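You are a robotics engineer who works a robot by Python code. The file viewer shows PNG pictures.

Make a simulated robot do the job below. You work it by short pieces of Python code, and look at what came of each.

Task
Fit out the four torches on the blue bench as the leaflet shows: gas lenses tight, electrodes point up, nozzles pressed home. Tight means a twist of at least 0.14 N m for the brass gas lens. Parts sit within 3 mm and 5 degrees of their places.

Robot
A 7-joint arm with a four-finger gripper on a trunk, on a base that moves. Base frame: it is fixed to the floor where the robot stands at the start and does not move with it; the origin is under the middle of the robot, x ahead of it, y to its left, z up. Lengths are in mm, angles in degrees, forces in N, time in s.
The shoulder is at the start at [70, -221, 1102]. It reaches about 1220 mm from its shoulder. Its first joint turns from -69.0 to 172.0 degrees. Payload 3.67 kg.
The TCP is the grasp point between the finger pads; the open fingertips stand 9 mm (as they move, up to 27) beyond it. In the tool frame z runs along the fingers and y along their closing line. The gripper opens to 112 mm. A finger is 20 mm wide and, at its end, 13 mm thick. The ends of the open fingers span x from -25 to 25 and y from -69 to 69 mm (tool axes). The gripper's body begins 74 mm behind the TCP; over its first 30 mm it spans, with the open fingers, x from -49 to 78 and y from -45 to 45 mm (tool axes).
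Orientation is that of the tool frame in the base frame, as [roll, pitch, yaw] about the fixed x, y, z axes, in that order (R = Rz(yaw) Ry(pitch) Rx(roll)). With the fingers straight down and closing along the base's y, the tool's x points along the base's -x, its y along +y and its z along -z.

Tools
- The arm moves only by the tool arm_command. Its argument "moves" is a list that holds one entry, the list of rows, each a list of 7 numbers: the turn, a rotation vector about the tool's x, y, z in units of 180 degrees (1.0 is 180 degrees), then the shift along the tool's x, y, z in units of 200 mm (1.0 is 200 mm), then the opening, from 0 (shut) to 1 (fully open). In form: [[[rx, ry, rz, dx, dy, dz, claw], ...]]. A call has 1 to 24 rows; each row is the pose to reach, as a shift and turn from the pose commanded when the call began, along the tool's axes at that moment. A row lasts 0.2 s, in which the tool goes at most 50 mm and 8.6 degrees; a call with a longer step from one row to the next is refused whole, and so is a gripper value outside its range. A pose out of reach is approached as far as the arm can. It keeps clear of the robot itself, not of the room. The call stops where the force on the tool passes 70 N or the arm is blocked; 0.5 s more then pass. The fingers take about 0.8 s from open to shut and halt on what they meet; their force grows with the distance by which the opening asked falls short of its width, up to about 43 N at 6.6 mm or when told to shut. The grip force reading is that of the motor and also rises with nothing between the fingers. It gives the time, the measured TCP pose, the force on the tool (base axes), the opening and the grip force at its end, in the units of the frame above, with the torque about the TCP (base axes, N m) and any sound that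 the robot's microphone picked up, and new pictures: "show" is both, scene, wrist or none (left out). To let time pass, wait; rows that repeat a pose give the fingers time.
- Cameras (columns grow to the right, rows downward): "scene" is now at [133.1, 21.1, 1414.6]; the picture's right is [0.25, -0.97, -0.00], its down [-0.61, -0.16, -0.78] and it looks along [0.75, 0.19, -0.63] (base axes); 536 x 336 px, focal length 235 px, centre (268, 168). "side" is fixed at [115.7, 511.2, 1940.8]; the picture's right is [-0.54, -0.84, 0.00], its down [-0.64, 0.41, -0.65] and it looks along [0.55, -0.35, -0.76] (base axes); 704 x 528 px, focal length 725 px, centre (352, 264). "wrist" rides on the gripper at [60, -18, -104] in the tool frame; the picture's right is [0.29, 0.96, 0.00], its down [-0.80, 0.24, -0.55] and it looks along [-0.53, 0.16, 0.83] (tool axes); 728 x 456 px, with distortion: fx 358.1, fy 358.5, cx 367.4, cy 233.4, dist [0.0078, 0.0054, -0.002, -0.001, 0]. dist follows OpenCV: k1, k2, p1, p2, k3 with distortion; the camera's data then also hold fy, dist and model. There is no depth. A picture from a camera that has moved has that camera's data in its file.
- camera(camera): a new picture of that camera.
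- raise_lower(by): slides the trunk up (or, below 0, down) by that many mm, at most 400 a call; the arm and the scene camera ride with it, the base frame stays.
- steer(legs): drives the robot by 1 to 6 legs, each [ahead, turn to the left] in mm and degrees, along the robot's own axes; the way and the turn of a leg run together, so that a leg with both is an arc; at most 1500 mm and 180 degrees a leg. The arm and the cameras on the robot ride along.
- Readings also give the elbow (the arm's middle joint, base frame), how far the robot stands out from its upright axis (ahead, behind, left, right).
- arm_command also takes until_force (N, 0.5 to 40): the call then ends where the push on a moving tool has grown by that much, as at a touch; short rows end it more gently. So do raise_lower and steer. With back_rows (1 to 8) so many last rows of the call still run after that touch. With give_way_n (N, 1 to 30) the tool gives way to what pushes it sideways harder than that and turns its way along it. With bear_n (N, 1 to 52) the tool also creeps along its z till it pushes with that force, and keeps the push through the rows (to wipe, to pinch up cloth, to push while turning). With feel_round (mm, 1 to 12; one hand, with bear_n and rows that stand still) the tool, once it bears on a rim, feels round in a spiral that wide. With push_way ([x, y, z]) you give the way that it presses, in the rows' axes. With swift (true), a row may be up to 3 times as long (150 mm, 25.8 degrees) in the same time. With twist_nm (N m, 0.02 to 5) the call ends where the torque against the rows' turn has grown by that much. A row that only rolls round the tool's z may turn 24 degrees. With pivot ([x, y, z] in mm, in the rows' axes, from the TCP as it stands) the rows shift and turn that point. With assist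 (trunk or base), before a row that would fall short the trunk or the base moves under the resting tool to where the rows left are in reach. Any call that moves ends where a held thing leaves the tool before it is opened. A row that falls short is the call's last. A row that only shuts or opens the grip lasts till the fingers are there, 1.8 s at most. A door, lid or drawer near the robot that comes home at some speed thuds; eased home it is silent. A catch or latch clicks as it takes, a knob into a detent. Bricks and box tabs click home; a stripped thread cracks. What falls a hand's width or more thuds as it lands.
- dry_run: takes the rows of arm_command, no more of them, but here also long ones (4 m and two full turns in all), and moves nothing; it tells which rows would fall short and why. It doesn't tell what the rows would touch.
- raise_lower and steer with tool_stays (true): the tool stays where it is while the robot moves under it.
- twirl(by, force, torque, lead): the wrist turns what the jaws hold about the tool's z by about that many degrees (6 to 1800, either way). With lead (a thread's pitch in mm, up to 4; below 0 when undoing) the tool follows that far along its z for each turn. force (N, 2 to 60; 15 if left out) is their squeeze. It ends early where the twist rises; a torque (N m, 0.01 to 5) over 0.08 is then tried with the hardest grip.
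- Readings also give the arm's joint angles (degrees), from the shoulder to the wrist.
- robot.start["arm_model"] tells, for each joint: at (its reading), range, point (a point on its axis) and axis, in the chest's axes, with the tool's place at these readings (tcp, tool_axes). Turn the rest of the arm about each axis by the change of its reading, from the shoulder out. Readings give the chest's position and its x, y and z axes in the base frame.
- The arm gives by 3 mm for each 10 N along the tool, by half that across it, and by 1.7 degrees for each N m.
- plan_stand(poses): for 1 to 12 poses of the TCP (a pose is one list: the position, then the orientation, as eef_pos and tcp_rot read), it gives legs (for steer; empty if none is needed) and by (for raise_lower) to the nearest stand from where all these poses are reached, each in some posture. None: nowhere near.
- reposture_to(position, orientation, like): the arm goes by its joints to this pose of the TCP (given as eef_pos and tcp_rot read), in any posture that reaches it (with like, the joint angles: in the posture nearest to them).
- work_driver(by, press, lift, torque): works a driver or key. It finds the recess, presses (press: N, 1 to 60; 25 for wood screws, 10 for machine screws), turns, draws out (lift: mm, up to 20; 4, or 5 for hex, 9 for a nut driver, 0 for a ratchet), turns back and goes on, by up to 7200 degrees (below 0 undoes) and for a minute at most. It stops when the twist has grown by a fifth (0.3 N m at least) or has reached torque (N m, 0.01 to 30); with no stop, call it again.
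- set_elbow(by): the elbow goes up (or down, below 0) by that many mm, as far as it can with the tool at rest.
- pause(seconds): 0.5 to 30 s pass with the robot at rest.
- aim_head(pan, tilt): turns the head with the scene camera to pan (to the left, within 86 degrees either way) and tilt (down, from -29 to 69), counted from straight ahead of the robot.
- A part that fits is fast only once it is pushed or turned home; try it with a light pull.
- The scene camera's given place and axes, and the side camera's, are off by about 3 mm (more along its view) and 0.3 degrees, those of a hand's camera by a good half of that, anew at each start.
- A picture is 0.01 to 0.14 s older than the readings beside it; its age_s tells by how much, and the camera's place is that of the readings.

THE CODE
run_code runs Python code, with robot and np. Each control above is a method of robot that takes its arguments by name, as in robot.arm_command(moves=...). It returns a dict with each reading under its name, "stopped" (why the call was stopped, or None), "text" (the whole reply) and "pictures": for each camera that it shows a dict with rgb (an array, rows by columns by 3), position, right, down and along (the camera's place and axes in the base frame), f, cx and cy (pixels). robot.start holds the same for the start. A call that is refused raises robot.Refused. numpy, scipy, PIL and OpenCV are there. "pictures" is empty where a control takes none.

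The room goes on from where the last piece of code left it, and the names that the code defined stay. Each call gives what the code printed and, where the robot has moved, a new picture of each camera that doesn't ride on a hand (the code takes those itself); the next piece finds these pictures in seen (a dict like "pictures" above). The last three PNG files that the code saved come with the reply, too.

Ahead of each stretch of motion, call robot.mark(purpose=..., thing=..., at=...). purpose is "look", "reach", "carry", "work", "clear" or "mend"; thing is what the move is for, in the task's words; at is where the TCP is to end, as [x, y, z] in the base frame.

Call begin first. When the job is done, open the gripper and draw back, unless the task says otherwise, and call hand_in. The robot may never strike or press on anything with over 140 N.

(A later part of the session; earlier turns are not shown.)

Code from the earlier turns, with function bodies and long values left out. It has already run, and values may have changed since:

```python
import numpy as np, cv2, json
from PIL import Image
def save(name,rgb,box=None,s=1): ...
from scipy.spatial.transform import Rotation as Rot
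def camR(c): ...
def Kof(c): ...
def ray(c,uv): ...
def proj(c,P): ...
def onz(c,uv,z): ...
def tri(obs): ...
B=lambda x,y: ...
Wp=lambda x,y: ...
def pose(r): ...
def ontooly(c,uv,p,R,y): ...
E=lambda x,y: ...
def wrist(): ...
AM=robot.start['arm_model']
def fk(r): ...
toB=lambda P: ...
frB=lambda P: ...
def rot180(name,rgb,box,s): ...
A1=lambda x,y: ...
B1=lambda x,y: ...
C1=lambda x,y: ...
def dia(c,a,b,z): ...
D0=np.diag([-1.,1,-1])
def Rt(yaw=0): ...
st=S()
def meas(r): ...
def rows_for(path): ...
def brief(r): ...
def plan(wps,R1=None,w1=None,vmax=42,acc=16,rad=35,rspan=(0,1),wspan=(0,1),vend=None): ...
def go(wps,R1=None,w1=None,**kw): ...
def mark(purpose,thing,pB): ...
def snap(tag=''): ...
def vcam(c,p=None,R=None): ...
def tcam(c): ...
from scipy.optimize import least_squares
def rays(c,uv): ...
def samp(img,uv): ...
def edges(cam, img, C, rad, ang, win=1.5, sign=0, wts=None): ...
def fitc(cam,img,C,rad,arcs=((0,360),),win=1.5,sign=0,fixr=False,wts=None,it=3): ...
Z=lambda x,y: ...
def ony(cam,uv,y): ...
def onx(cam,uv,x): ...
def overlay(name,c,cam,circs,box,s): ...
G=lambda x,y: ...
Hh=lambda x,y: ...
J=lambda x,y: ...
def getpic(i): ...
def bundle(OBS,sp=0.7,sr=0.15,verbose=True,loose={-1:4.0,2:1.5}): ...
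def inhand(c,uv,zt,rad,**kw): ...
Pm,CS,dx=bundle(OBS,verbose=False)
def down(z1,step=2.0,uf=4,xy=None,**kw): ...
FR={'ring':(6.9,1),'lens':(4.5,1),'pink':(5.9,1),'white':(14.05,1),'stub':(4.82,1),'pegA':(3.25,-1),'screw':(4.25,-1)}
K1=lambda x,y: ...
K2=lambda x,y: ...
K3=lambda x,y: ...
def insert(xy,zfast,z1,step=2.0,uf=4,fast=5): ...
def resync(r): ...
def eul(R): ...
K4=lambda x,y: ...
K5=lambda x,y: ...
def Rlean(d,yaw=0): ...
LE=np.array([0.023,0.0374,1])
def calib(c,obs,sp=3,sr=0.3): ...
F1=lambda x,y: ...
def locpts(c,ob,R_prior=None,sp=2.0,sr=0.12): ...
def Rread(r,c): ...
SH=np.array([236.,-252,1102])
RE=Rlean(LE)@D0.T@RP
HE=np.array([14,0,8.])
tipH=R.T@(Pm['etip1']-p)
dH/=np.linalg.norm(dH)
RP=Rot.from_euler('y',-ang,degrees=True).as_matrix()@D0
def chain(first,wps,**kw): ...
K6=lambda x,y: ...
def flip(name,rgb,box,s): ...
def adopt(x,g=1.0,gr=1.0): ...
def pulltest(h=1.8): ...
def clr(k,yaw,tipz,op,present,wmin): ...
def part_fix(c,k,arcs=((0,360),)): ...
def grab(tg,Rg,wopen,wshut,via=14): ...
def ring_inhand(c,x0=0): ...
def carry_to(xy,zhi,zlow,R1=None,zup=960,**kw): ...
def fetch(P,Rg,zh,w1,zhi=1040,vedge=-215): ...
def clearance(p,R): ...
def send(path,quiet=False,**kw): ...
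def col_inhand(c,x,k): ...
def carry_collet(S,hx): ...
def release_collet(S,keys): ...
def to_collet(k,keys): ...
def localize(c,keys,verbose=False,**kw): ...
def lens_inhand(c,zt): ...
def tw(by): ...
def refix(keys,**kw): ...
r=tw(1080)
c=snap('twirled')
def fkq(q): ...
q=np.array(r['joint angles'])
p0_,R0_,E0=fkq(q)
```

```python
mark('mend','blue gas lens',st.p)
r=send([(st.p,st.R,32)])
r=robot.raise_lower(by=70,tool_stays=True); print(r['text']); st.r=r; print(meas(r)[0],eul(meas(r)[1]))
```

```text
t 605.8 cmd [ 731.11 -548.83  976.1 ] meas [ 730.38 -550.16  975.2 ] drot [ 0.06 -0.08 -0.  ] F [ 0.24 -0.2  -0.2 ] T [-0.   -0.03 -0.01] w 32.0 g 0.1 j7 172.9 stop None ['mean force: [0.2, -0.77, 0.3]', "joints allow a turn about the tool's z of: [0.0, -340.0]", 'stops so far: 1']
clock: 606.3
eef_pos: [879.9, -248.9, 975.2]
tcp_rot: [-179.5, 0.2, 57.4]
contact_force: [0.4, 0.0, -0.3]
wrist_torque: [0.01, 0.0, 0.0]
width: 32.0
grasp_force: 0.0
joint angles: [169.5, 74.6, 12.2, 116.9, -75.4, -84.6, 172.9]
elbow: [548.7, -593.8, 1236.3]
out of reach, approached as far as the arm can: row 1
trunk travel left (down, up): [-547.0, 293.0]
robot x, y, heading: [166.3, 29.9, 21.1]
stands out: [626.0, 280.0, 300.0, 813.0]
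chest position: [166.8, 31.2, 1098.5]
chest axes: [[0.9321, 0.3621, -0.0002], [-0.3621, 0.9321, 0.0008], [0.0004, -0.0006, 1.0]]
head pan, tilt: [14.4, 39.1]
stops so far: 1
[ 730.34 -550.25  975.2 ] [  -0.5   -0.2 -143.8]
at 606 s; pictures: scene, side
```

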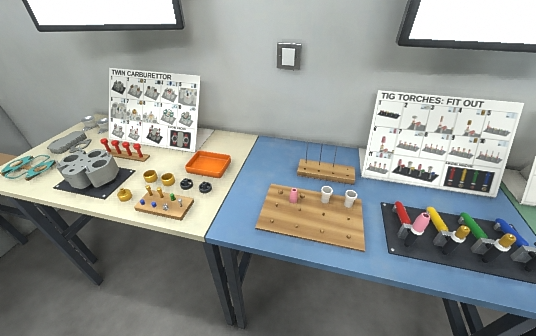

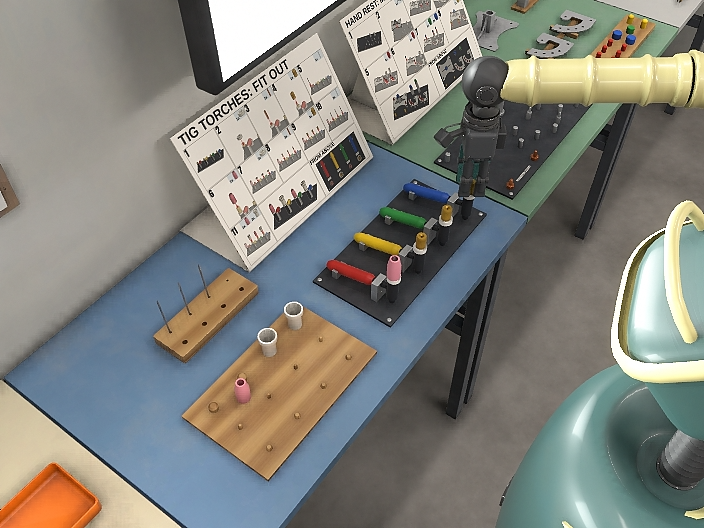

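```python
resync(r)
p0=np.array([731.0,-549.2,975.8])
n=7
path=[(p0,Rt(-143.8+ (143.8+10)*k/n),32) for k in range(1,n+1)]
d=robot.dry_run(moves=[rows_for(path)]); print(d['text'])
print(np.round(rows_for(path),3))
```

```text
every row is in reach
[[-0.    0.   -0.12  0.01 -0.   -0.    0.29]
 [-0.   -0.   -0.24  0.01 -0.   -0.    0.29]
 [-0.   -0.   -0.37  0.01 -0.   -0.    0.29]
 [-0.   -0.   -0.49  0.01 -0.   -0.    0.29]
 [-0.   -0.   -0.61  0.01 -0.   -0.    0.29]
 [-0.   -0.   -0.73  0.01 -0.   -0.    0.29]
 [-0.   -0.   -0.85  0.01 -0.   -0.    0.29]]
at 606 s; pictures: scene, side
```

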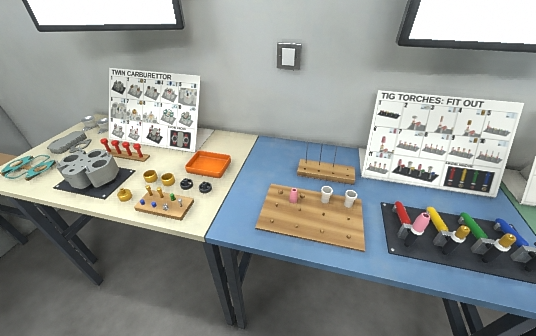

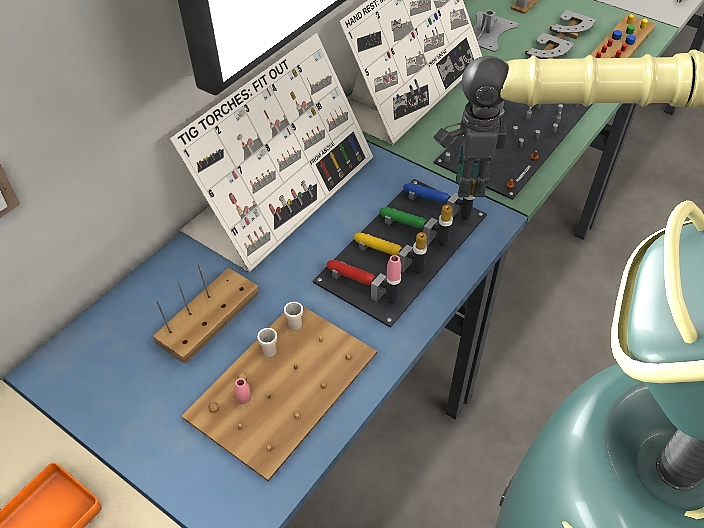

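```python
mark('mend','blue gas lens',st.p)
path=[(st.p.copy(),st.R@Rot.from_euler('z',-23.5*k,degrees=True).as_matrix(),32) for k in range(1,7)]
r=send(path); print(r['joint angles'],r['elbow'])
r=robot.raise_lower(by=70,tool_stays=True); print(r['text']); st.r=r; print(meas(r)[0],eul(meas(r)[1]))
```

```text
t 608.2 cmd [ 730.34 -550.25  975.2 ] meas [ 730.57 -550.77  975.4 ] drot [-0.05  0.23  0.1 ] F [-0.7  -0.69 -1.3 ] T [-0.02 -0.02  0.01] w 32.0 g 0.1 j7 33.2 stop None ["joints allow a turn about the tool's z of: [140.0, -200.0]", 'stops so far: 1']
[161.0, 80.0, 24.6, 116.8, -78.7, -90.9, 33.2] [556.0, -601.7, 1184.3]
clock: 609.8
eef_pos: [881.0, -247.9, 975.4]
tcp_rot: [179.8, -0.6, -161.6]
contact_force: [0.2, 0.1, 0.0]
wrist_torque: [0.0, 0.02, -0.01]
width: 32.0
grasp_force: 0.0
joint angles: [155.1, 81.5, 23.4, 117.8, -83.5, -85.3, 33.8]
elbow: [561.2, -601.4, 1235.4]
trunk travel left (down, up): [-617.0, 223.0]
robot x, y, heading: [166.3, 29.9, 21.1]
stands out: [623.0, 280.0, 300.0, 822.0]
chest position: [166.3, 30.1, 1168.0]
chest axes: [[0.9321, 0.3621, -0.0002], [-0.3621, 0.9321, 0.0007], [0.0004, -0.0006, 1.0]]
head pan, tilt: [14.4, 39.1]
stops so far: 1
[ 731.73 -549.71  975.4 ] [ 0.2  0.6 -2.8]
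at 610 s; pictures: scene, side
```

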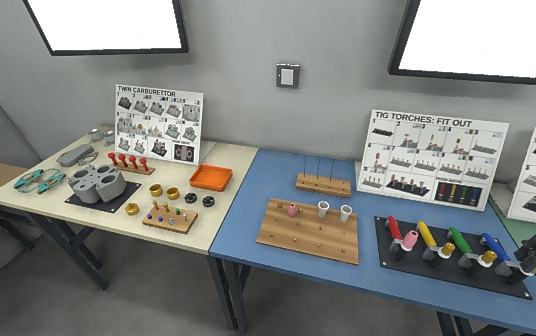

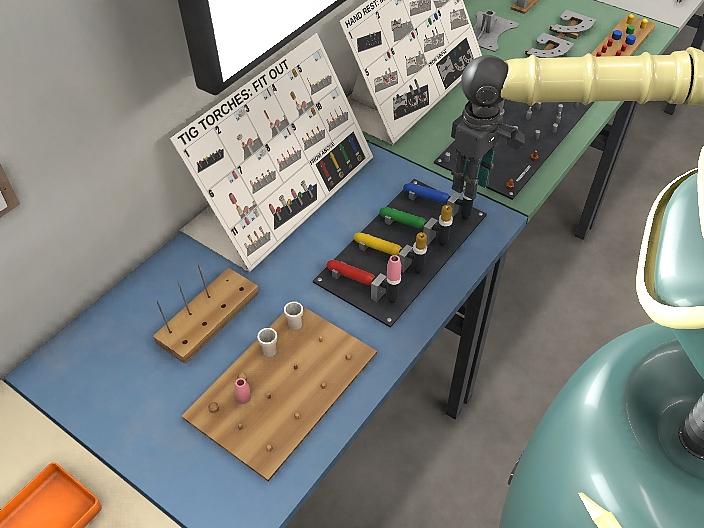

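```python
SH[2]+=70
resync(st.r)
c=snap('blue recentre'); save('a.png',c['rgb'],None,2) if False else None
print({k:np.round(v,1) for k,v in Pm.items()}); print(FR)
```

```text
pic 77 blue recentre cam in cmd tool [  61.05  -16.05 -105.02]
{'bc1': array([ 689.3, -174. ,  854.6]), 'bc2': array([687.2, 124.5, 854.6]), 'bc3': array([ 879.5, -172.8,  854.6]), 'bc4': array([877.9, 127.7, 854.6]), 'lens1': array([ 797.4, -130.6,  883.7]), 'lens2': array([732.3,  25.4, 883.7]), 'lens3': array([807. ,  80.3, 883.7]), 'lens4': array([839.1,  -5.4, 883.7]), 'pegA1': array([ 722.1, -131.9,  861.4]), 'pegA2': array([721.8, -59.8, 861.4]), 'pegA4': array([721.3,  84.2, 861.4]), 'pink1': array([795.1, -77.1, 902.7]), 'pink2': array([817.9,  38.1, 902.7]), 'ring1': array([ 751.3, -129.3,  864.7]), 'ring2': array([741. , -68.6, 864.7]), 'ring3': array([761.5,  -9.2, 864.7]), 'ring4': array([753.8,  69. , 864.7]), 'screw1': array([ 710.8, -243.8,  855. ]), 'screw2': array([ 874.4, -243.4,  855. ]), 'stub1': array([ 729.8, -278.6,  941.8]), 'stub2': array([ 730.1, -368.8,  941.8]), 'white1': array([ 844.4, -131.6,  901.7]), 'white2': array([844.1, -59.3, 901.7]), 'col1': array([ 970.8, -127.9,  896.1]), 'col2': array([970.4, -78.3, 896.1]), 'col3': array([970.3, -28.3, 896.1]), 'col4': array([970.2,  21.7, 896.1]), 'eh1': array([1006.3, -128. ,  870.7]), 'eh2': array([1006.2,  -78.1,  870.7]), 'eh3': array([1006.2,  -28.3,  870.7]), 'eh4': array([1006.1,   21.7,  870.7]), 'etip1': array([1009.8, -123.5,  967.1]), 'etip2': array([1009.3,  -73.6,  967.1]), 'etip3': array([1009.5,  -23.4,  967.1]), 'etip4': array([1009.2,   26.3,  967.1]), 'rk1': array([950.5,  45.8, 869.6]), 'noz1': array([ 729.8, -278.6,  982.3]), 'stub3': array([ 730.4, -458.9,  941.8]), 'stub4': array([ 730.7, -549. ,  941.8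]), 'screw3': array([ 712.1, -583.8,  855. ]), 'screw4': array([ 875.7, -583.4,  855. ]), 'pegA3': array([721.6,  12.2, 861.4]), 'colh1': array([ 970.3, -128. ,  870.7]), 'colh2': array([969.8, -78.4, 870.7]), 'colh3': array([969.7, -28.4, 870.7]), 'colh4': array([969.7,  21.7, 870.7]), 'tc2': array([ 730.4, -368.7,  955.8]), 'tc3': array([ 730.7, -458.8,  955.8]), 'gscrew': array([ 869.1, -675.5,  856.7]), 'gstud': array([ 854.7, -684.5,  876.1]), 'pc': array([ 702.3, -593.3,  853.8]), 'tl1': array([ 729.8, -278.6,  963. ]), 'tl2': array([ 730.1, -368.8,  963. ]), 'tl3': array([ 730.4, -458.9,  963. ]), 'tl4': array([ 730.7, -549. ,  963. ]), 'tc4': array([ 730.7, -549.4,  955.8])}
{'ring': (6.9, 1), 'lens': (4.5, 1), 'pink': (5.9, 1), 'white': (14.05, 1), 'stub': (4.82, 1), 'pegA': (3.25, -1), 'screw': (4.25, -1), 'col': (2.5, 1), 'noz': (6.0, 1), 'colh': (4.69, 1), 'eh': (2.5, 1), 'tc': (2.5, 1), 'tl': (4.53, 1)}
at 610 s; pictures: none, as the robot has not moved
```

```python
save('a.png',c['rgb'],None,2)
refix(['tl4','tl3','tl2','noz1','screw3','screw4','screw1','screw2'])
```

```text
[('tl4', [0.32, 0.05], 4.6, 0.006, True), ('tl3', [-0.16, -0.09], 4.54, 0.011, True), ('screw3', [-0.28, 0.18], 3.71, 0.159, True), ('screw4', [-1.57, -0.25], 4.25, 0.331, False), ('screw2', [0.79, 0.18], 4.6, 0.383, False)]
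pose offset [-0.89  0.41  0.56  0.04 -0.05 -0.14] n 3 rms 1.14
 total [-0.89  0.41  0.56  0.04 -0.05 -0.14]
[ 730.84 -549.31  975.96] [ 0.15  0.59 -2.94]
at 610 s; pictures: a.png
```

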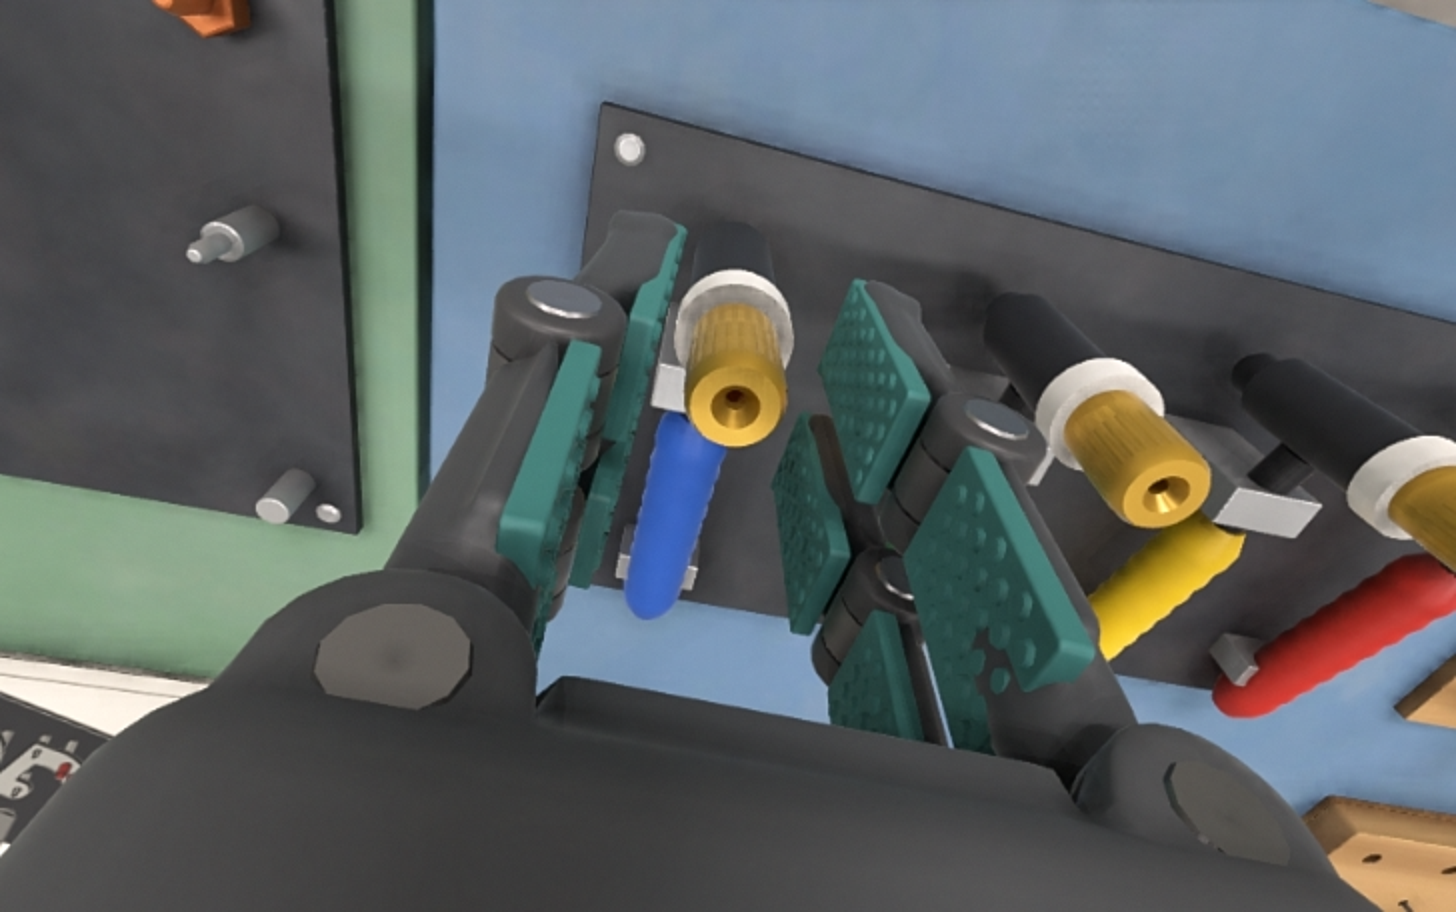

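```python
tg=np.array([730.5,-549.1,975.8])
mark('work','blue gas lens',tg)
r=send([(tg,Rt(-3),24)])
r=tw(900); print(r['text'])
```

```text
t 610.6 cmd [ 730.5 -549.1  975.8] meas [ 731.34 -549.35  975.  ] drot [-0.01 -0.1   0.1 ] F [ 0.64 -0.57 -0.2 ] T [ 0.02 -0.01  0.  ] w 23.8 g 0.1 j7 34.1 stop None ["joints allow a turn about the tool's z of: [140.0, -200.0]", 'stops so far: 1']
643.3 [ 730.62 -550.36  974.  ] [  0.1   0.7 -51. ] rolled 431.0 strokes 5 stop the twist at the wrist rose to the torque asked for [158.2, 29.0, -19.5, 117.9, -30.9, -35.1, 47.2] ['stops so far: 1']
clock: 643.3
eef_pos: [880.2, -248.9, 974.0]
tcp_rot: [179.9, -0.7, 150.2]
contact_force: [-0.4, 0.2, -0.1]
mean force: [0.03, 0.0, 0.24]
wrist_torque: [-0.03, 0.01, 0.0]
width: 23.6
grasp_force: 0.0
joint angles: [158.2, 29.0, -19.5, 117.9, -30.9, -35.1, 47.2]
elbow: [592.0, -323.3, 1573.2]
trunk travel left (down, up): [-617.0, 223.0]
robot x, y, heading: [166.3, 29.9, 21.1]
stands out: [624.0, 280.0, 300.0, 585.0]
chest position: [166.3, 31.9, 1169.2]
chest axes: [[0.9321, 0.3621, -0.0002], [-0.3621, 0.9321, 0.0006], [0.0003, -0.0005, 1.0]]
head pan, tilt: [14.4, 39.1]
stops so far: 1
fingers rolled: 431.0
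strokes: 5
stopped: the twist at the wrist rose to the torque asked for
at 643 s; pictures: scene, side
```

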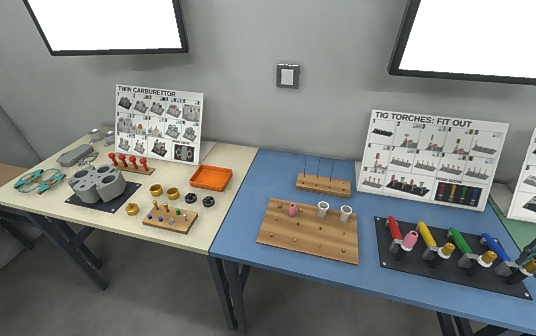

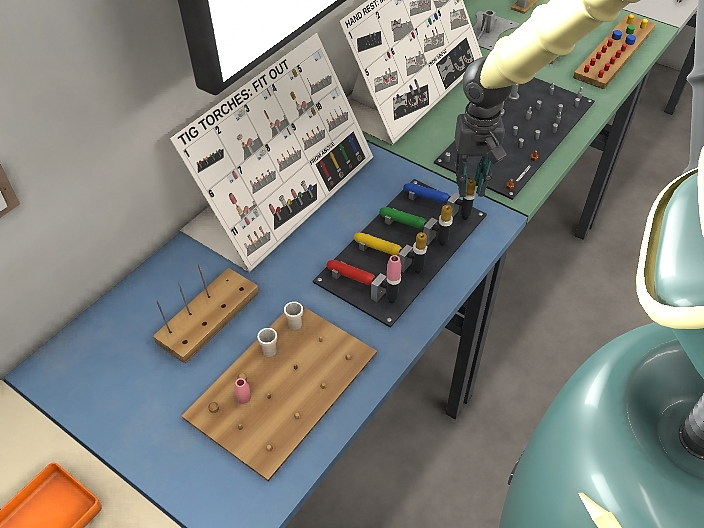

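```python
c=snap('blue tight'); save('a.png',c['rgb'],None,2)
refix(['tl4','tl3','tl2','noz1','screw3','screw4','screw1','screw2'])
print(eul(RP),eul(RE),HE,LE)
for dz in (0,-70):
    S0=SH.copy(); SH[2]+=dz
    for k in (2,3,4):
        tg=Pm['etip%d'%k]-RE@np.array(HE,float)
        print(dz,k,tg,[round(clearance(tg+np.array([0,0,h]),RE)[0],1) for h in (0,40,80,120)])
    print([round(clearance(np.array([900,-175,z]),RP)[0],1) for z in (1068,1100)])
    SH[:]=S0
```

```text
pic 78 blue tight cam in cmd tool [  60.02  -15.95 -103.5 ]
[('tl4', [0.01, -0.02], 4.56, 0.003, True), ('tl3', [-0.0, -0.0], 4.57, 0.006, True), ('screw3', [-0.05, 0.18], 3.69, 0.167, True), ('screw4', [0.36, 0.41], 3.63, 0.479, False)]
pose offset [-0.06  1.08  0.14 -0.03 -0.   -0.01] n 3 rms 0.25
 total [-0.06  1.08  0.14 -0.03 -0.   -0.01]
[ 730.57 -549.28  974.14] [ -0.05   0.72 -51.05]
[  0.   -18.23   0.  ] [ -2.24 -16.67   0.67] [14.  0.  8.] [0.02 0.04 1.  ]
0 2 [1020.46  -73.14  978.82] [np.float64(98.7), np.float64(83.9), np.float64(77.7), np.float64(78.5)]
0 3 [1020.58  -23.    978.82] [np.float64(115.3), np.float64(103.8), np.float64(101.9), np.float64(103.4)]
0 4 [1020.3    26.78  978.82] [np.float64(130.4), np.float64(123.3), np.float64(123.7), np.float64(125.8)]
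[np.float64(155.3), np.float64(155.3)]
-70 2 [1020.46  -73.14  978.82] [np.float64(104.3), np.float64(87.3), np.float64(79.2), np.float64(80.1)]
-70 3 [1020.58  -23.    978.82] [np.float64(121.9), np.float64(108.5), np.float64(104.6), np.float64(106.2)]
-70 4 [1020.3    26.78  978.82] [np.float64(138.2), np.float64(128.7), np.float64(127.4), np.float64(129.7)]
[np.float64(155.3), np.float64(155.3)]
at 643 s; pictures: a.png
```

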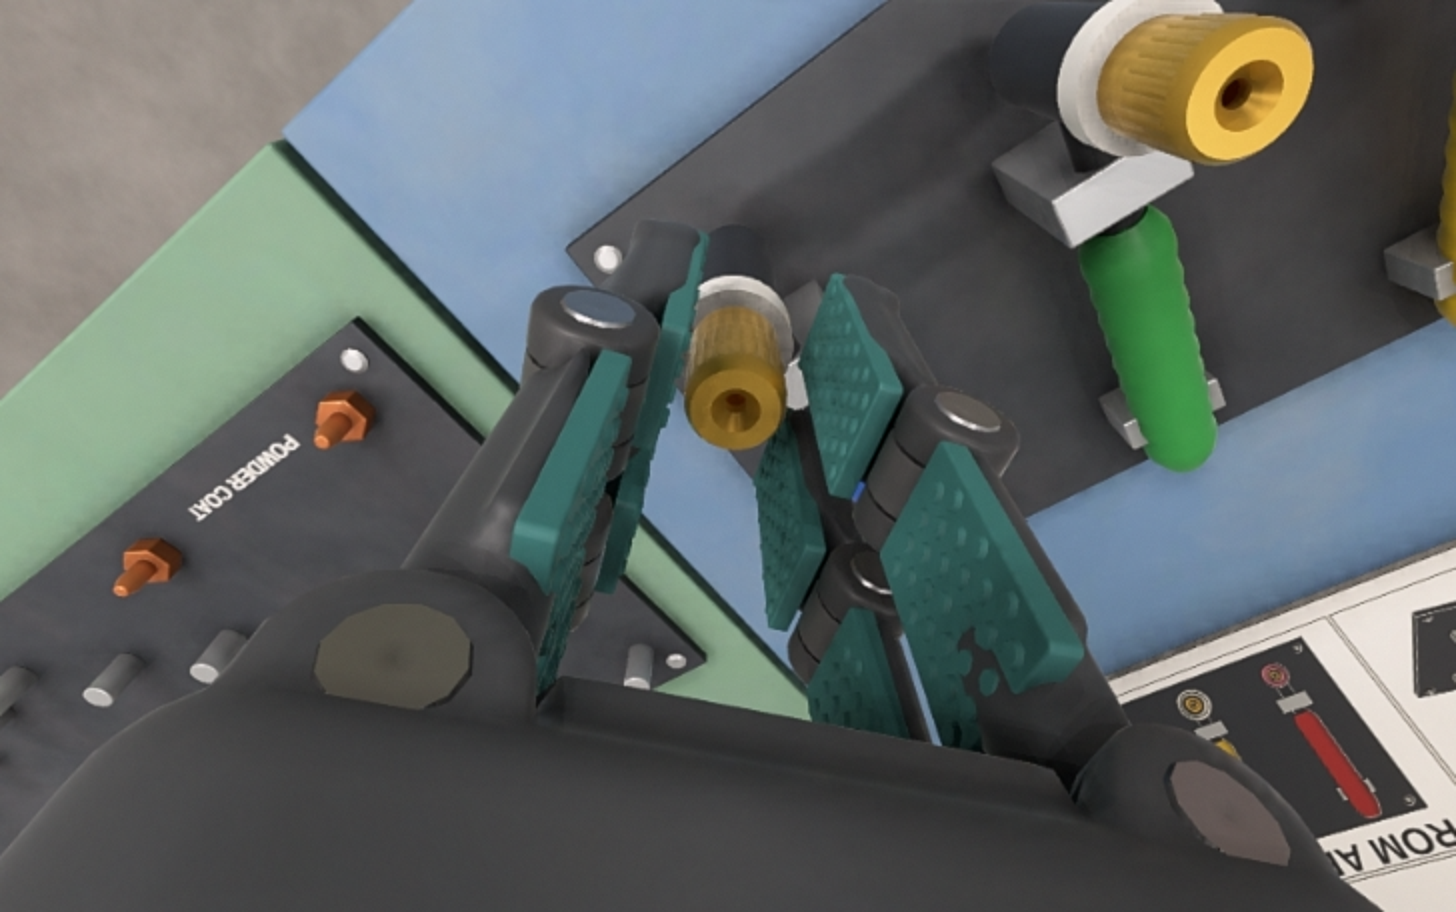

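```python
LEn=np.array(LE,float)/np.linalg.norm(LE)
HEa=np.array(HE,float)
tg=Pm['etip2']-RE@HEa
hv=tg+LEn*34
mark('reach','electrode',tg)
p=st.p.copy()
path=plan([[p[0],p[1],1050],[890,-165,1062],hv+[-6,-2,30],hv],R1=RE,w1=22,rad=30,acc=14,rspan=(0.12,0.75),wspan=(0.15,0.6))
print(len(path),min(clearance(p_,R_)[0] for p_,R_,w_ in path))
print([ (np.round(p_).tolist()) for p_,R_,w_ in path])
r=send(path); print(r['joint angles'],r['elbow'])
c=snap('hover e2'); save('a.png',c['rgb'],None,2)
```

```text
19 83.49268891497374
[[731.0, -549.0, 988.0], [731.0, -549.0, 1015.0], [737.0, -534.0, 1048.0], [752.0, -497.0, 1052.0], [768.0, -460.0, 1053.0], [783.0, -423.0, 1054.0], [799.0, -385.0, 1055.0], [814.0, -348.0, 1056.0], [830.0, -310.0, 1057.0], [845.0, -273.0, 1059.0], [861.0, -236.0, 1060.0], [876.0, -198.0, 1061.0], [896.0, -164.0, 1061.0], [927.0, -138.0, 1056.0], [960.0, -114.0, 1051.0], [990.0, -92.0, 1047.0], [1012.0, -77.0, 1038.0], [1019.0, -72.0, 1022.0], [1021.0, -72.0, 1013.0]]
t 647.7 cmd [1021.24  -71.87 1012.79] meas [1023.26  -72.44 1013.3 ] drot [ 0.03  0.07 -0.16] F [0.24 0.34 0.5 ] T [-0.01  0.01  0.06] w 22.9 g 0.2 j7 40.0 stop None ["joints allow a turn about the tool's z of: [90.0, -230.0]", 'stops so far: 1']
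[136.5, -0.9, 20.2, 91.6, -34.3, -35.2, 40.0] [659.2, 8.2, 1521.1]
pic 79 hover e2 cam in cmd tool [  58.67  -16.86 -104.27]
at 648 s; pictures: scene, side, a.png
```

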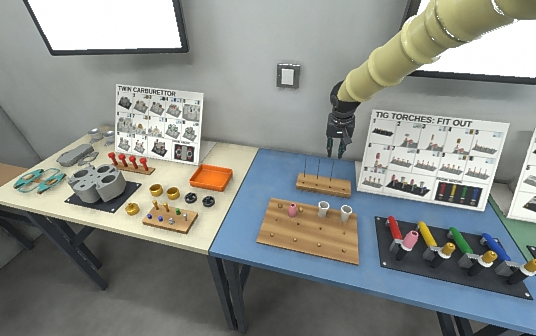

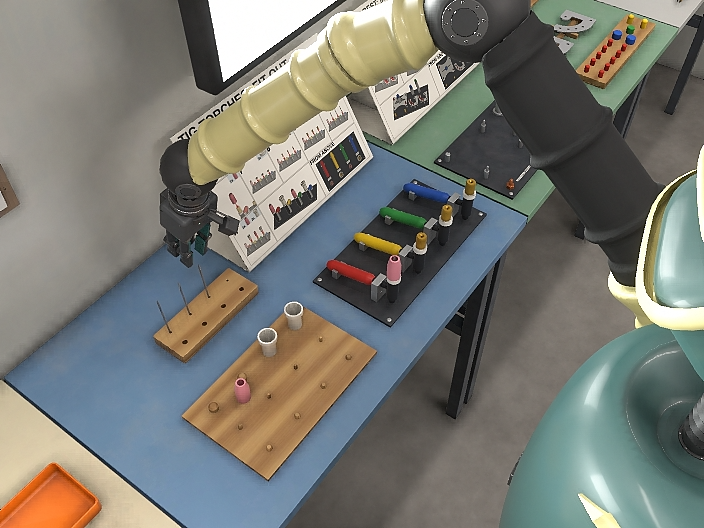

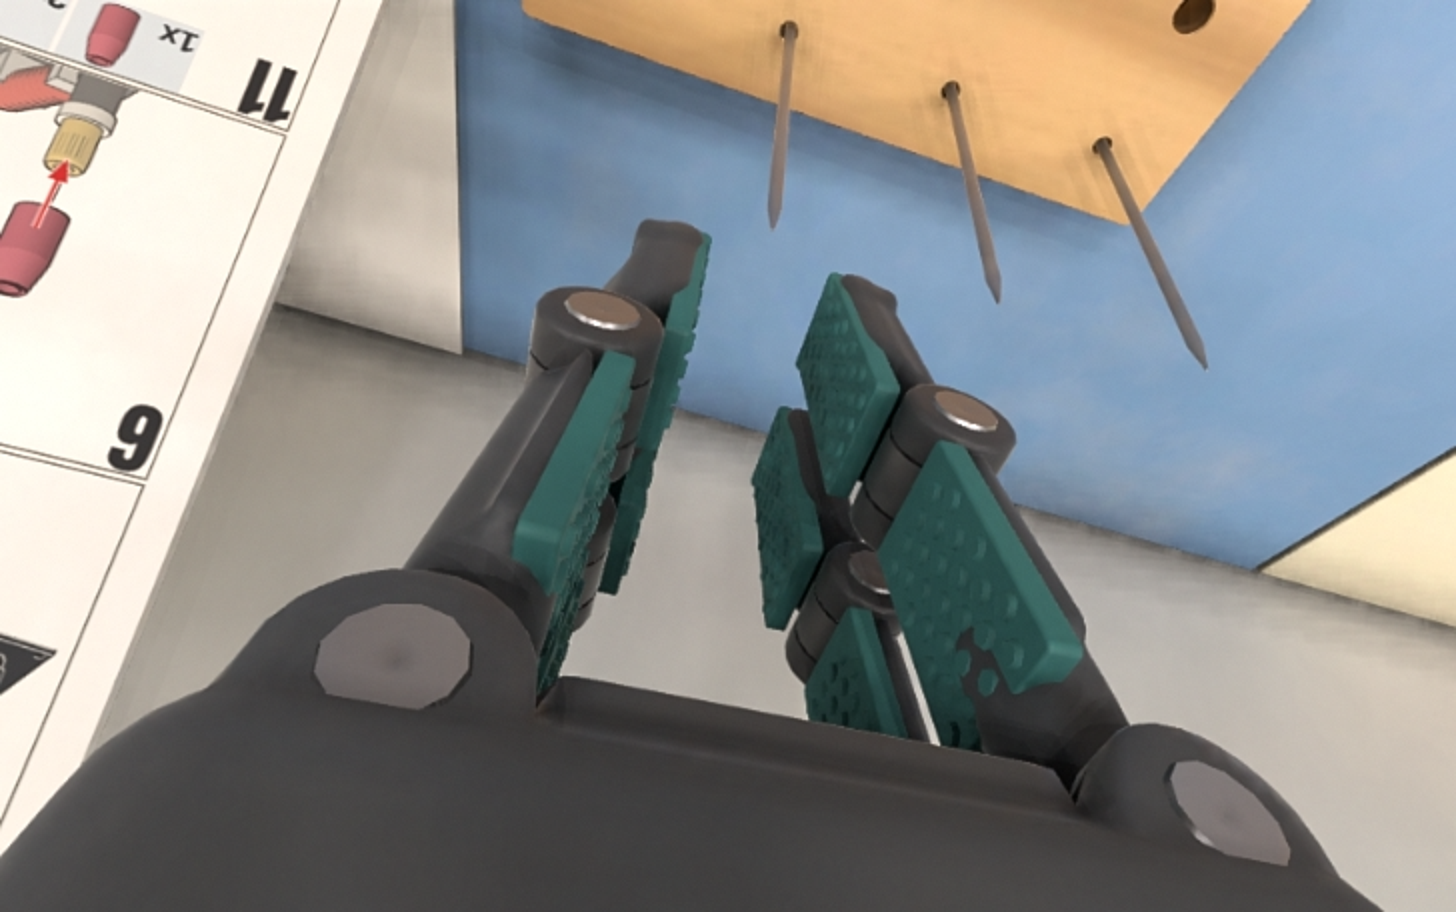

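```python
cam=vcam(c,c['cp'],c['cR'])
from PIL import ImageDraw
def montage(c,cam,keys,h=14,s=10,name='b.png'):
    ims=[]
    for k in keys:
        q=proj(cam,Pm[k] if isinstance(k,str) else k); x0,y0=int(round(q[0]))-h,int(round(q[1]))-h
        im=Image.fromarray(c['rgb']).crop((x0,y0,x0+2*h,y0+2*h)).resize((2*h*s,2*h*s),Image.BICUBIC)
        d=ImageDraw.Draw(im); X,Y=(q[0]-x0+0.5)*s,(q[1]-y0+0.5)*s
        d.line([X-6,Y,X+6,Y],fill='red'); d.line([X,Y-6,X,Y+6],fill='red'); d.text((3,3),f'{k} {x0},{y0}',fill='blue')
        ims.append(im); print(k,np.round(q,2),'crop origin',x0,y0,'cross at',round(X),round(Y))
    n=3; W=2*h*s; M=Image.new('RGB',(W*min(n,len(ims)),W*((len(ims)+n-1)//n)))
    for i,im in enumerate(ims): M.paste(im,((i%n)*W,(i//n)*W))
    M.save(name)
montage(c,cam,['etip2','etip3','etip4','eh2','eh3','eh4'],h=14,s=12)
x=localize(c,['colh4','colh3','eh1'],verbose=True)
```

```text
etip2 [384.08 117.29] crop origin 370 103 cross at 175 177
etip3 [497.3  154.77] crop origin 483 141 cross at 178 171
etip4 [600.67 187.74] crop origin 587 174 cross at 170 171
eh2 [392.57  16.45] crop origin 379 2 cross at 169 179
eh3 [473.18  46.52] crop origin 459 33 cross at 176 168
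eh4 [549.11  74.44] crop origin 535 60 cross at 175 179
no features [('colh4', [-1.09, -0.26], 4.82, 0.142, False)]
 total [ 0.    0.    0.   -0.01  0.09 -0.13]
at 648 s; pictures: b.png
```

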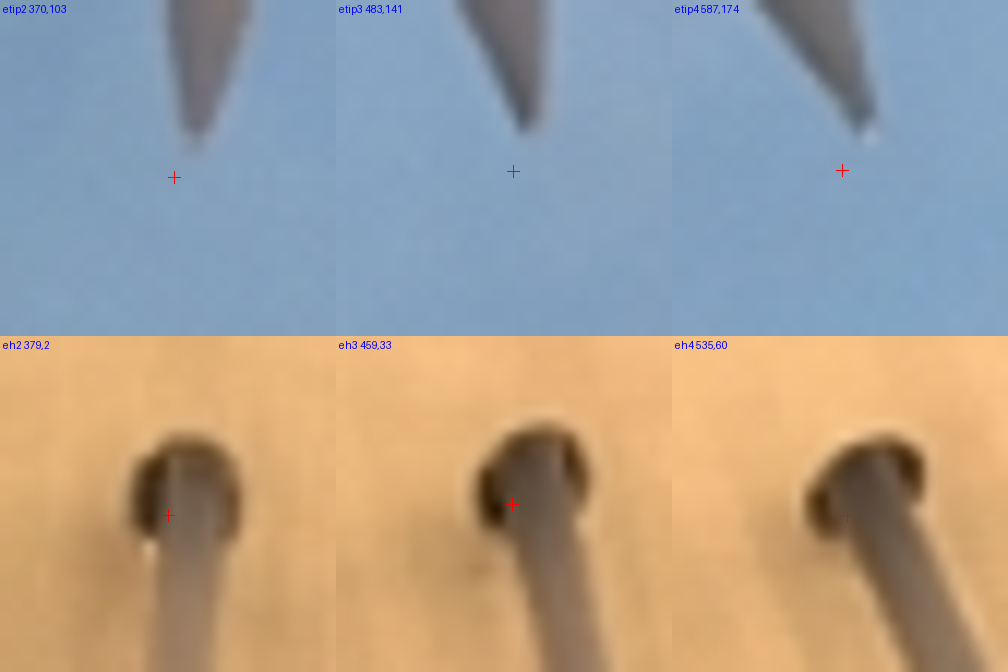

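```python
ob=[('etip2',(385.83,114.83)),('etip3',(498.42,152.0)),('etip4',(603.1,185.2)),('eh2',(393.9,14.9)),('eh3',(474.9,44.6)),('eh4',(550.6,72.25))]
p_,R_=locpts(c,ob); print(p_,eul(R_),st.p)
cm=vcam(c,p_,R_)
for k,q in ob: print(k,np.round(proj(cm,Pm[k])-np.array(q),2))
print('first tipH,dH',tipH,dH)
print('tip in tool',R_.T@(Pm['etip2']-p_),'dir',R_.T@LEn, np.degrees(np.arccos(abs((R_.T@LEn)[2]))))
```

```text
offset [ 0.86 -0.37  0.77 -0.04 -0.06 -0.06] rms 0.66
[1022.09  -72.23 1013.55] [ -2.29 -16.64   0.5 ] [1021.24  -71.87 1012.79]
etip2 [-0.07 -0.08]
etip3 [0.77 0.14]
etip4 [-0.15 -0.13]
eh2 [-0.04 -0.12]
eh3 [-0.32  0.06]
eh4 [0.11 0.2 ]
first tipH,dH [12.72  0.    8.77] [0.31 0.   0.95]
tip in tool [25.52  0.4  40.83] dir [-0.31 -0.   -0.95] 17.962184575133836
at 648 s; pictures: none, as the robot has not moved
```

```python
st.p=st.p+0.85*(p_-c['cp'])
tg=Pm['etip2']-RE@HEa
mark('reach','electrode',tg)
r=go([tg],R1=RE,w1=20,acc=9)
c=snap('at e2'); save('a.png',c['rgb'],None,2)
cam=vcam(c,c['cp'],c['cR']); montage(c,cam,['etip2','etip3','etip4','eh2','eh3','eh4'],h=14,s=12)
```

```text
t 648.8 cmd [1020.46  -73.14  978.82] meas [1020.68  -73.26  979.4 ] drot [ 0.22  0.17 -0.1 ] F [ 0.41 -0.05  0.1 ] T [-0.01 -0.01 -0.01] w 19.6 g 0.0 j7 40.8 stop None ["joints allow a turn about the tool's z of: [100.0, -230.0]", 'stops so far: 1']
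pic 80 at e2 cam in cmd tool [  58.13  -15.98 -104.95]
etip2 [378.5  174.81] crop origin 364 161 cross at 180 172
etip3 [510.57 215.19] crop origin 497 201 cross at 169 176
etip4 [629.67 250.4 ] crop origin 616 236 cross at 170 179
eh2 [389.8   43.69] crop origin 376 30 cross at 172 170
eh3 [479.51  76.04] crop origin 466 62 cross at 168 175
eh4 [563.44 105.89] crop origin 549 92 cross at 179 173
at 649 s; pictures: scene, side, a.png, b.png
```

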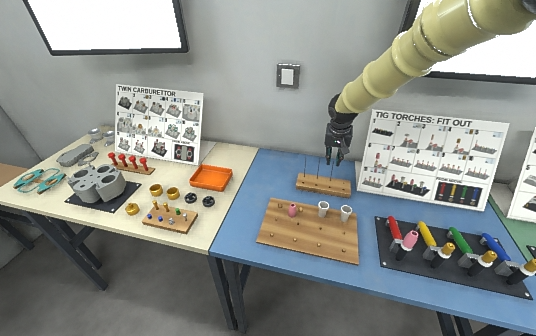

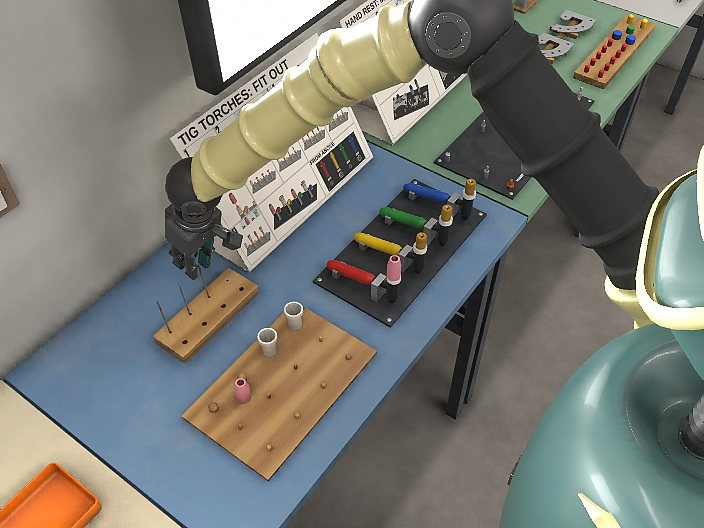

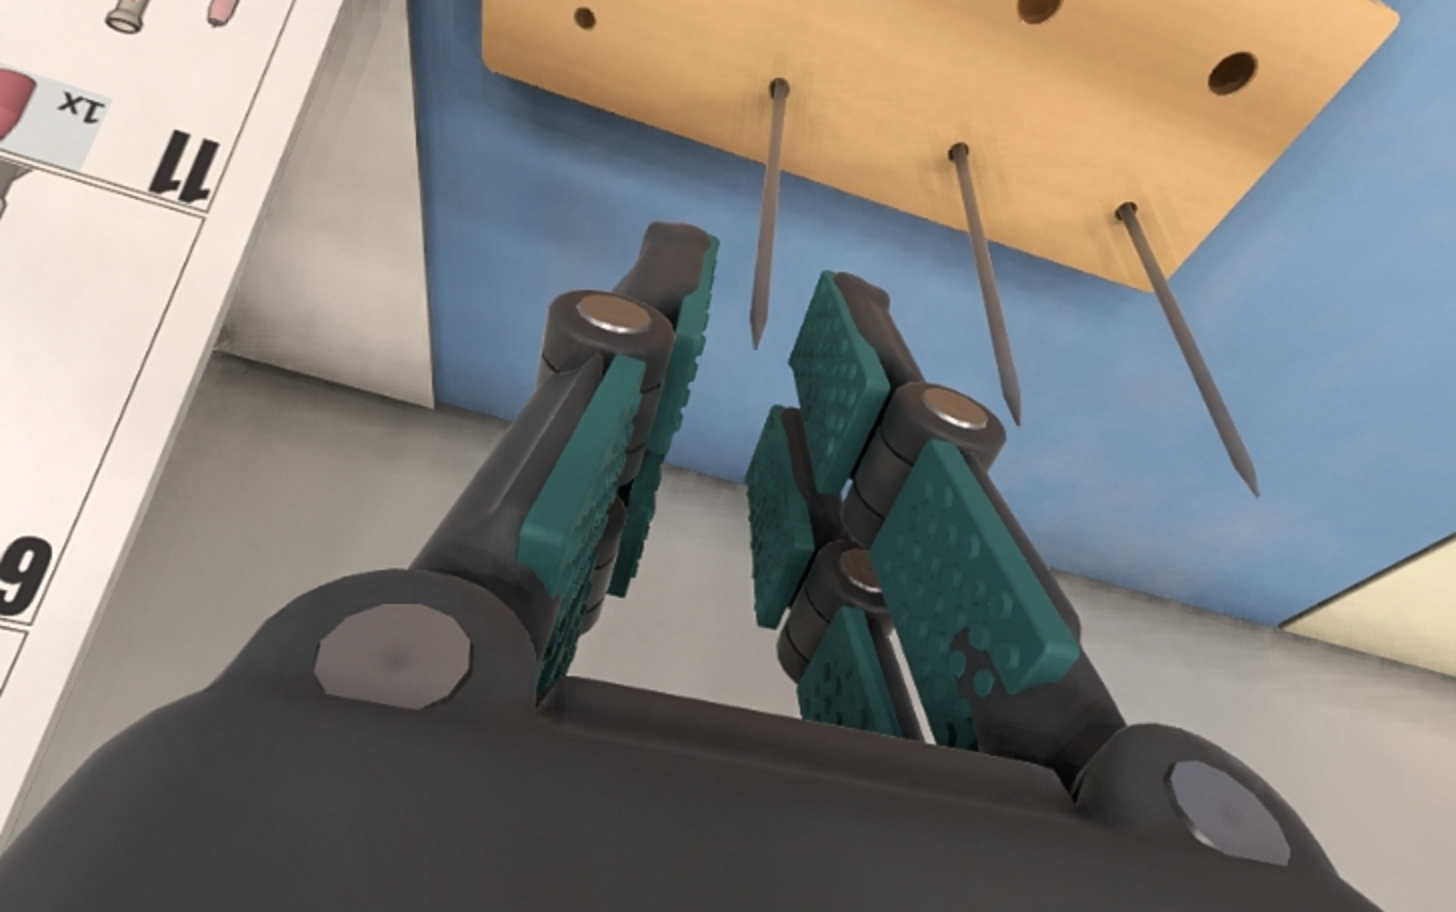

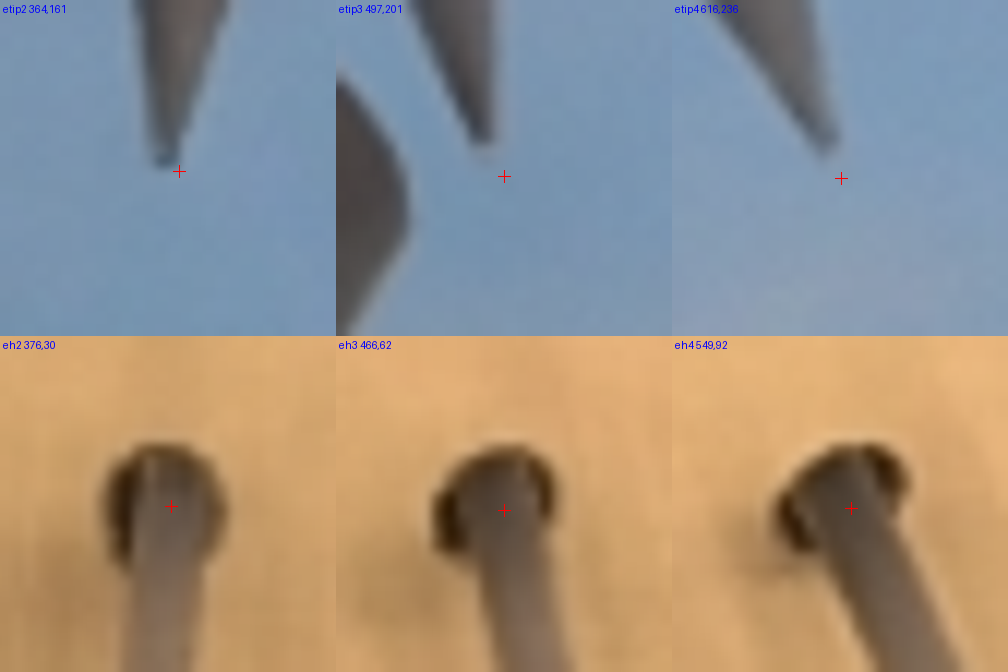

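```python
ob=[('etip2',(377.17,174.5)),('etip3',(508.9,213.2)),('etip4',(628.6,248.5)),('eh2',(389.25,43.8)),('eh3',(478.75,75.4)),('eh4',(562.6,105.0))]
p_,R_=locpts(c,ob); print(p_,eul(R_),st.p)
cm=vcam(c,p_,R_)
for k,q in ob: print(k,np.round(proj(cm,Pm[k])-np.array(q),2))
tH=R_.T@(Pm['etip2']-p_); dHn=-(R_.T@LEn); print('tip in tool',tH,'dir',dHn,np.degrees(np.arctan2(dHn[0],dHn[2])))
r=send([(st.p,st.R,0)])
c=snap('shut e2'); save('a.png',c['rgb'],(250,0,520,300),4)
```

```text
offset [-0.39  0.32  0.74 -0.03  0.   -0.28] rms 0.84
[1020.06  -72.82  979.56] [ -2.27 -16.67   0.39] [1020.46  -73.14  978.82]
etip2 [ 0.16 -0.56]
etip3 [0.23 0.56]
etip4 [-0.23  0.08]
eh2 [-0.24 -0.1 ]
eh3 [-0.11  0.11]
eh4 [ 0.09 -0.08]
tip in tool [13.83 -0.34  8.84] dir [0.31 0.   0.95] 17.987045838793033
t 649.3 cmd [1020.46  -73.14  978.82] meas [1022.38  -74.14  979.8 ] drot [ 0.22  0.17 -0.1 ] F [-0.71  0.38 -0.6 ] T [-0.02 -0.03  0.  ] w 3.3 g 38.4 j7 40.8 stop None ['mean force: [-0.21, 0.37, 0.47]', "joints allow a turn about the tool's z of: [100.0, -230.0]", 'stops so far: 1']
pic 81 shut e2 cam in cmd tool [  57.39  -16.27 -104.82]
at 649 s; pictures: scene, side, a.png
```

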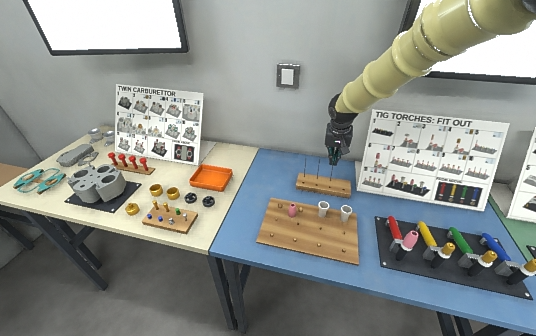

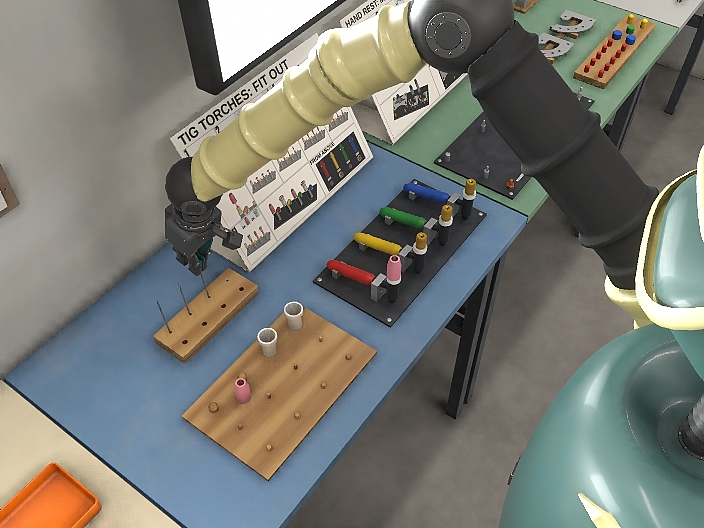

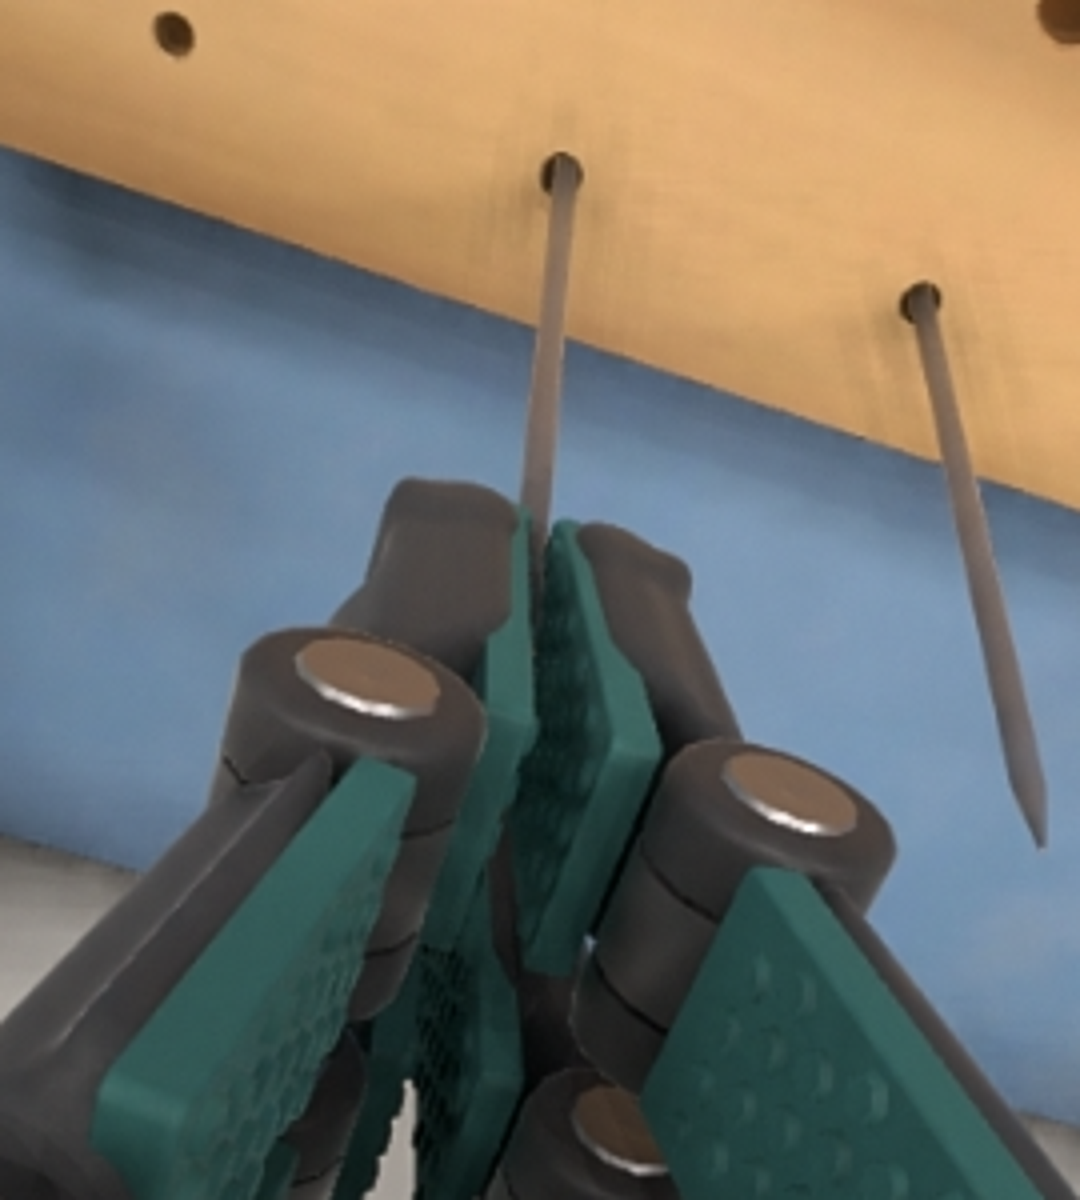

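```python
def carry_e(k,tH,ang):
    global RP,tipH
    tipH=np.array([tH[0],0,tH[2]]); RP=Rot.from_euler('y',-ang,degrees=True).as_matrix()@D0
    xy=Pm['stub%d'%k][:2]; tgt=np.r_[xy,1092]-RP@tipH
    p=st.p.copy()
    first=[(p+LEn*h,st.R,0) for h in (8,20,34)]
    wps=[p+LEn*62,[900,min(p[1]-60,-130),1075],[825,max(tgt[1]+70,-330),1108],[tgt[0]+40,tgt[1]+8,1110],tgt]
    path=chain(first,wps,R1=RP,rad=34,acc=16,rspan=(0.1,0.7))
    return path,tgt
path,tgt=carry_e(2,tH,17.99)
print(len(path),min(clearance(p_,R_)[0] for p_,R_,w_ in path))
low=[np.round(p_+R_@(tipH+116*dHn)).tolist() for p_,R_,w_ in path]; print(low)
```

```text
17 81.41797958464953
[[1007.0, -78.0, 858.0], [1008.0, -77.0, 870.0], [1008.0, -77.0, 884.0], [1008.0, -76.0, 899.0], [988.0, -86.0, 918.0], [955.0, -103.0, 928.0], [922.0, -119.0, 937.0], [891.0, -140.0, 946.0], [872.0, -172.0, 954.0], [856.0, -206.0, 961.0], [841.0, -241.0, 968.0], [825.0, -275.0, 975.0], [806.0, -309.0, 979.0], [784.0, -341.0, 981.0], [760.0, -361.0, 980.0], [740.0, -367.0, 977.0], [730.0, -369.0, 976.0]]
at 649 s; pictures: none, as the robot has not moved
```

```python
mark('carry','electrode',np.r_[tgt[:2],1002.6])
r=send(path); print(r['joint angles'],r['elbow'])
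c=snap('e2 over yellow'); save('a.png',c['rgb'],None,2)
x=localize(c,['tl2','tl3','noz1','tl4','screw1','screw3','screw2'],verbose=True)
```

```text
t 654.0 cmd [ 740.53 -368.76 1104.68] meas [ 739.05 -369.35 1104.2 ] drot [-0.    0.09 -0.  ] F [ 0.09 -0.04 -0.5 ] T [-0.01  0.01  0.02] w 3.3 g 39.1 j7 -31.3 stop None ["joints allow a turn about the tool's z of: [90.0, -140.0]", 'stops so far: 1']
[169.5, 1.0, -15.6, 132.2, 18.2, -20.9, -31.3] [441.1, -121.5, 1674.6]
pic 82 e2 over yellow cam in cmd tool [  59.99  -17.07 -103.3 ]
[('tl2', [-0.01, -0.01], 4.5, 0.073, True), ('noz1', [0.03, 0.01], 5.96, 0.077, True), ('screw2', [-0.17, 0.12], 4.3, 0.079, True)]
pose offset [-1.64  0.91 -0.29 -0.01 -0.01  0.  ] n 3 rms 0.31
 total [-1.64  0.91 -0.29 -0.1   0.02  0.  ]
at 654 s; pictures: scene, side, a.png
```

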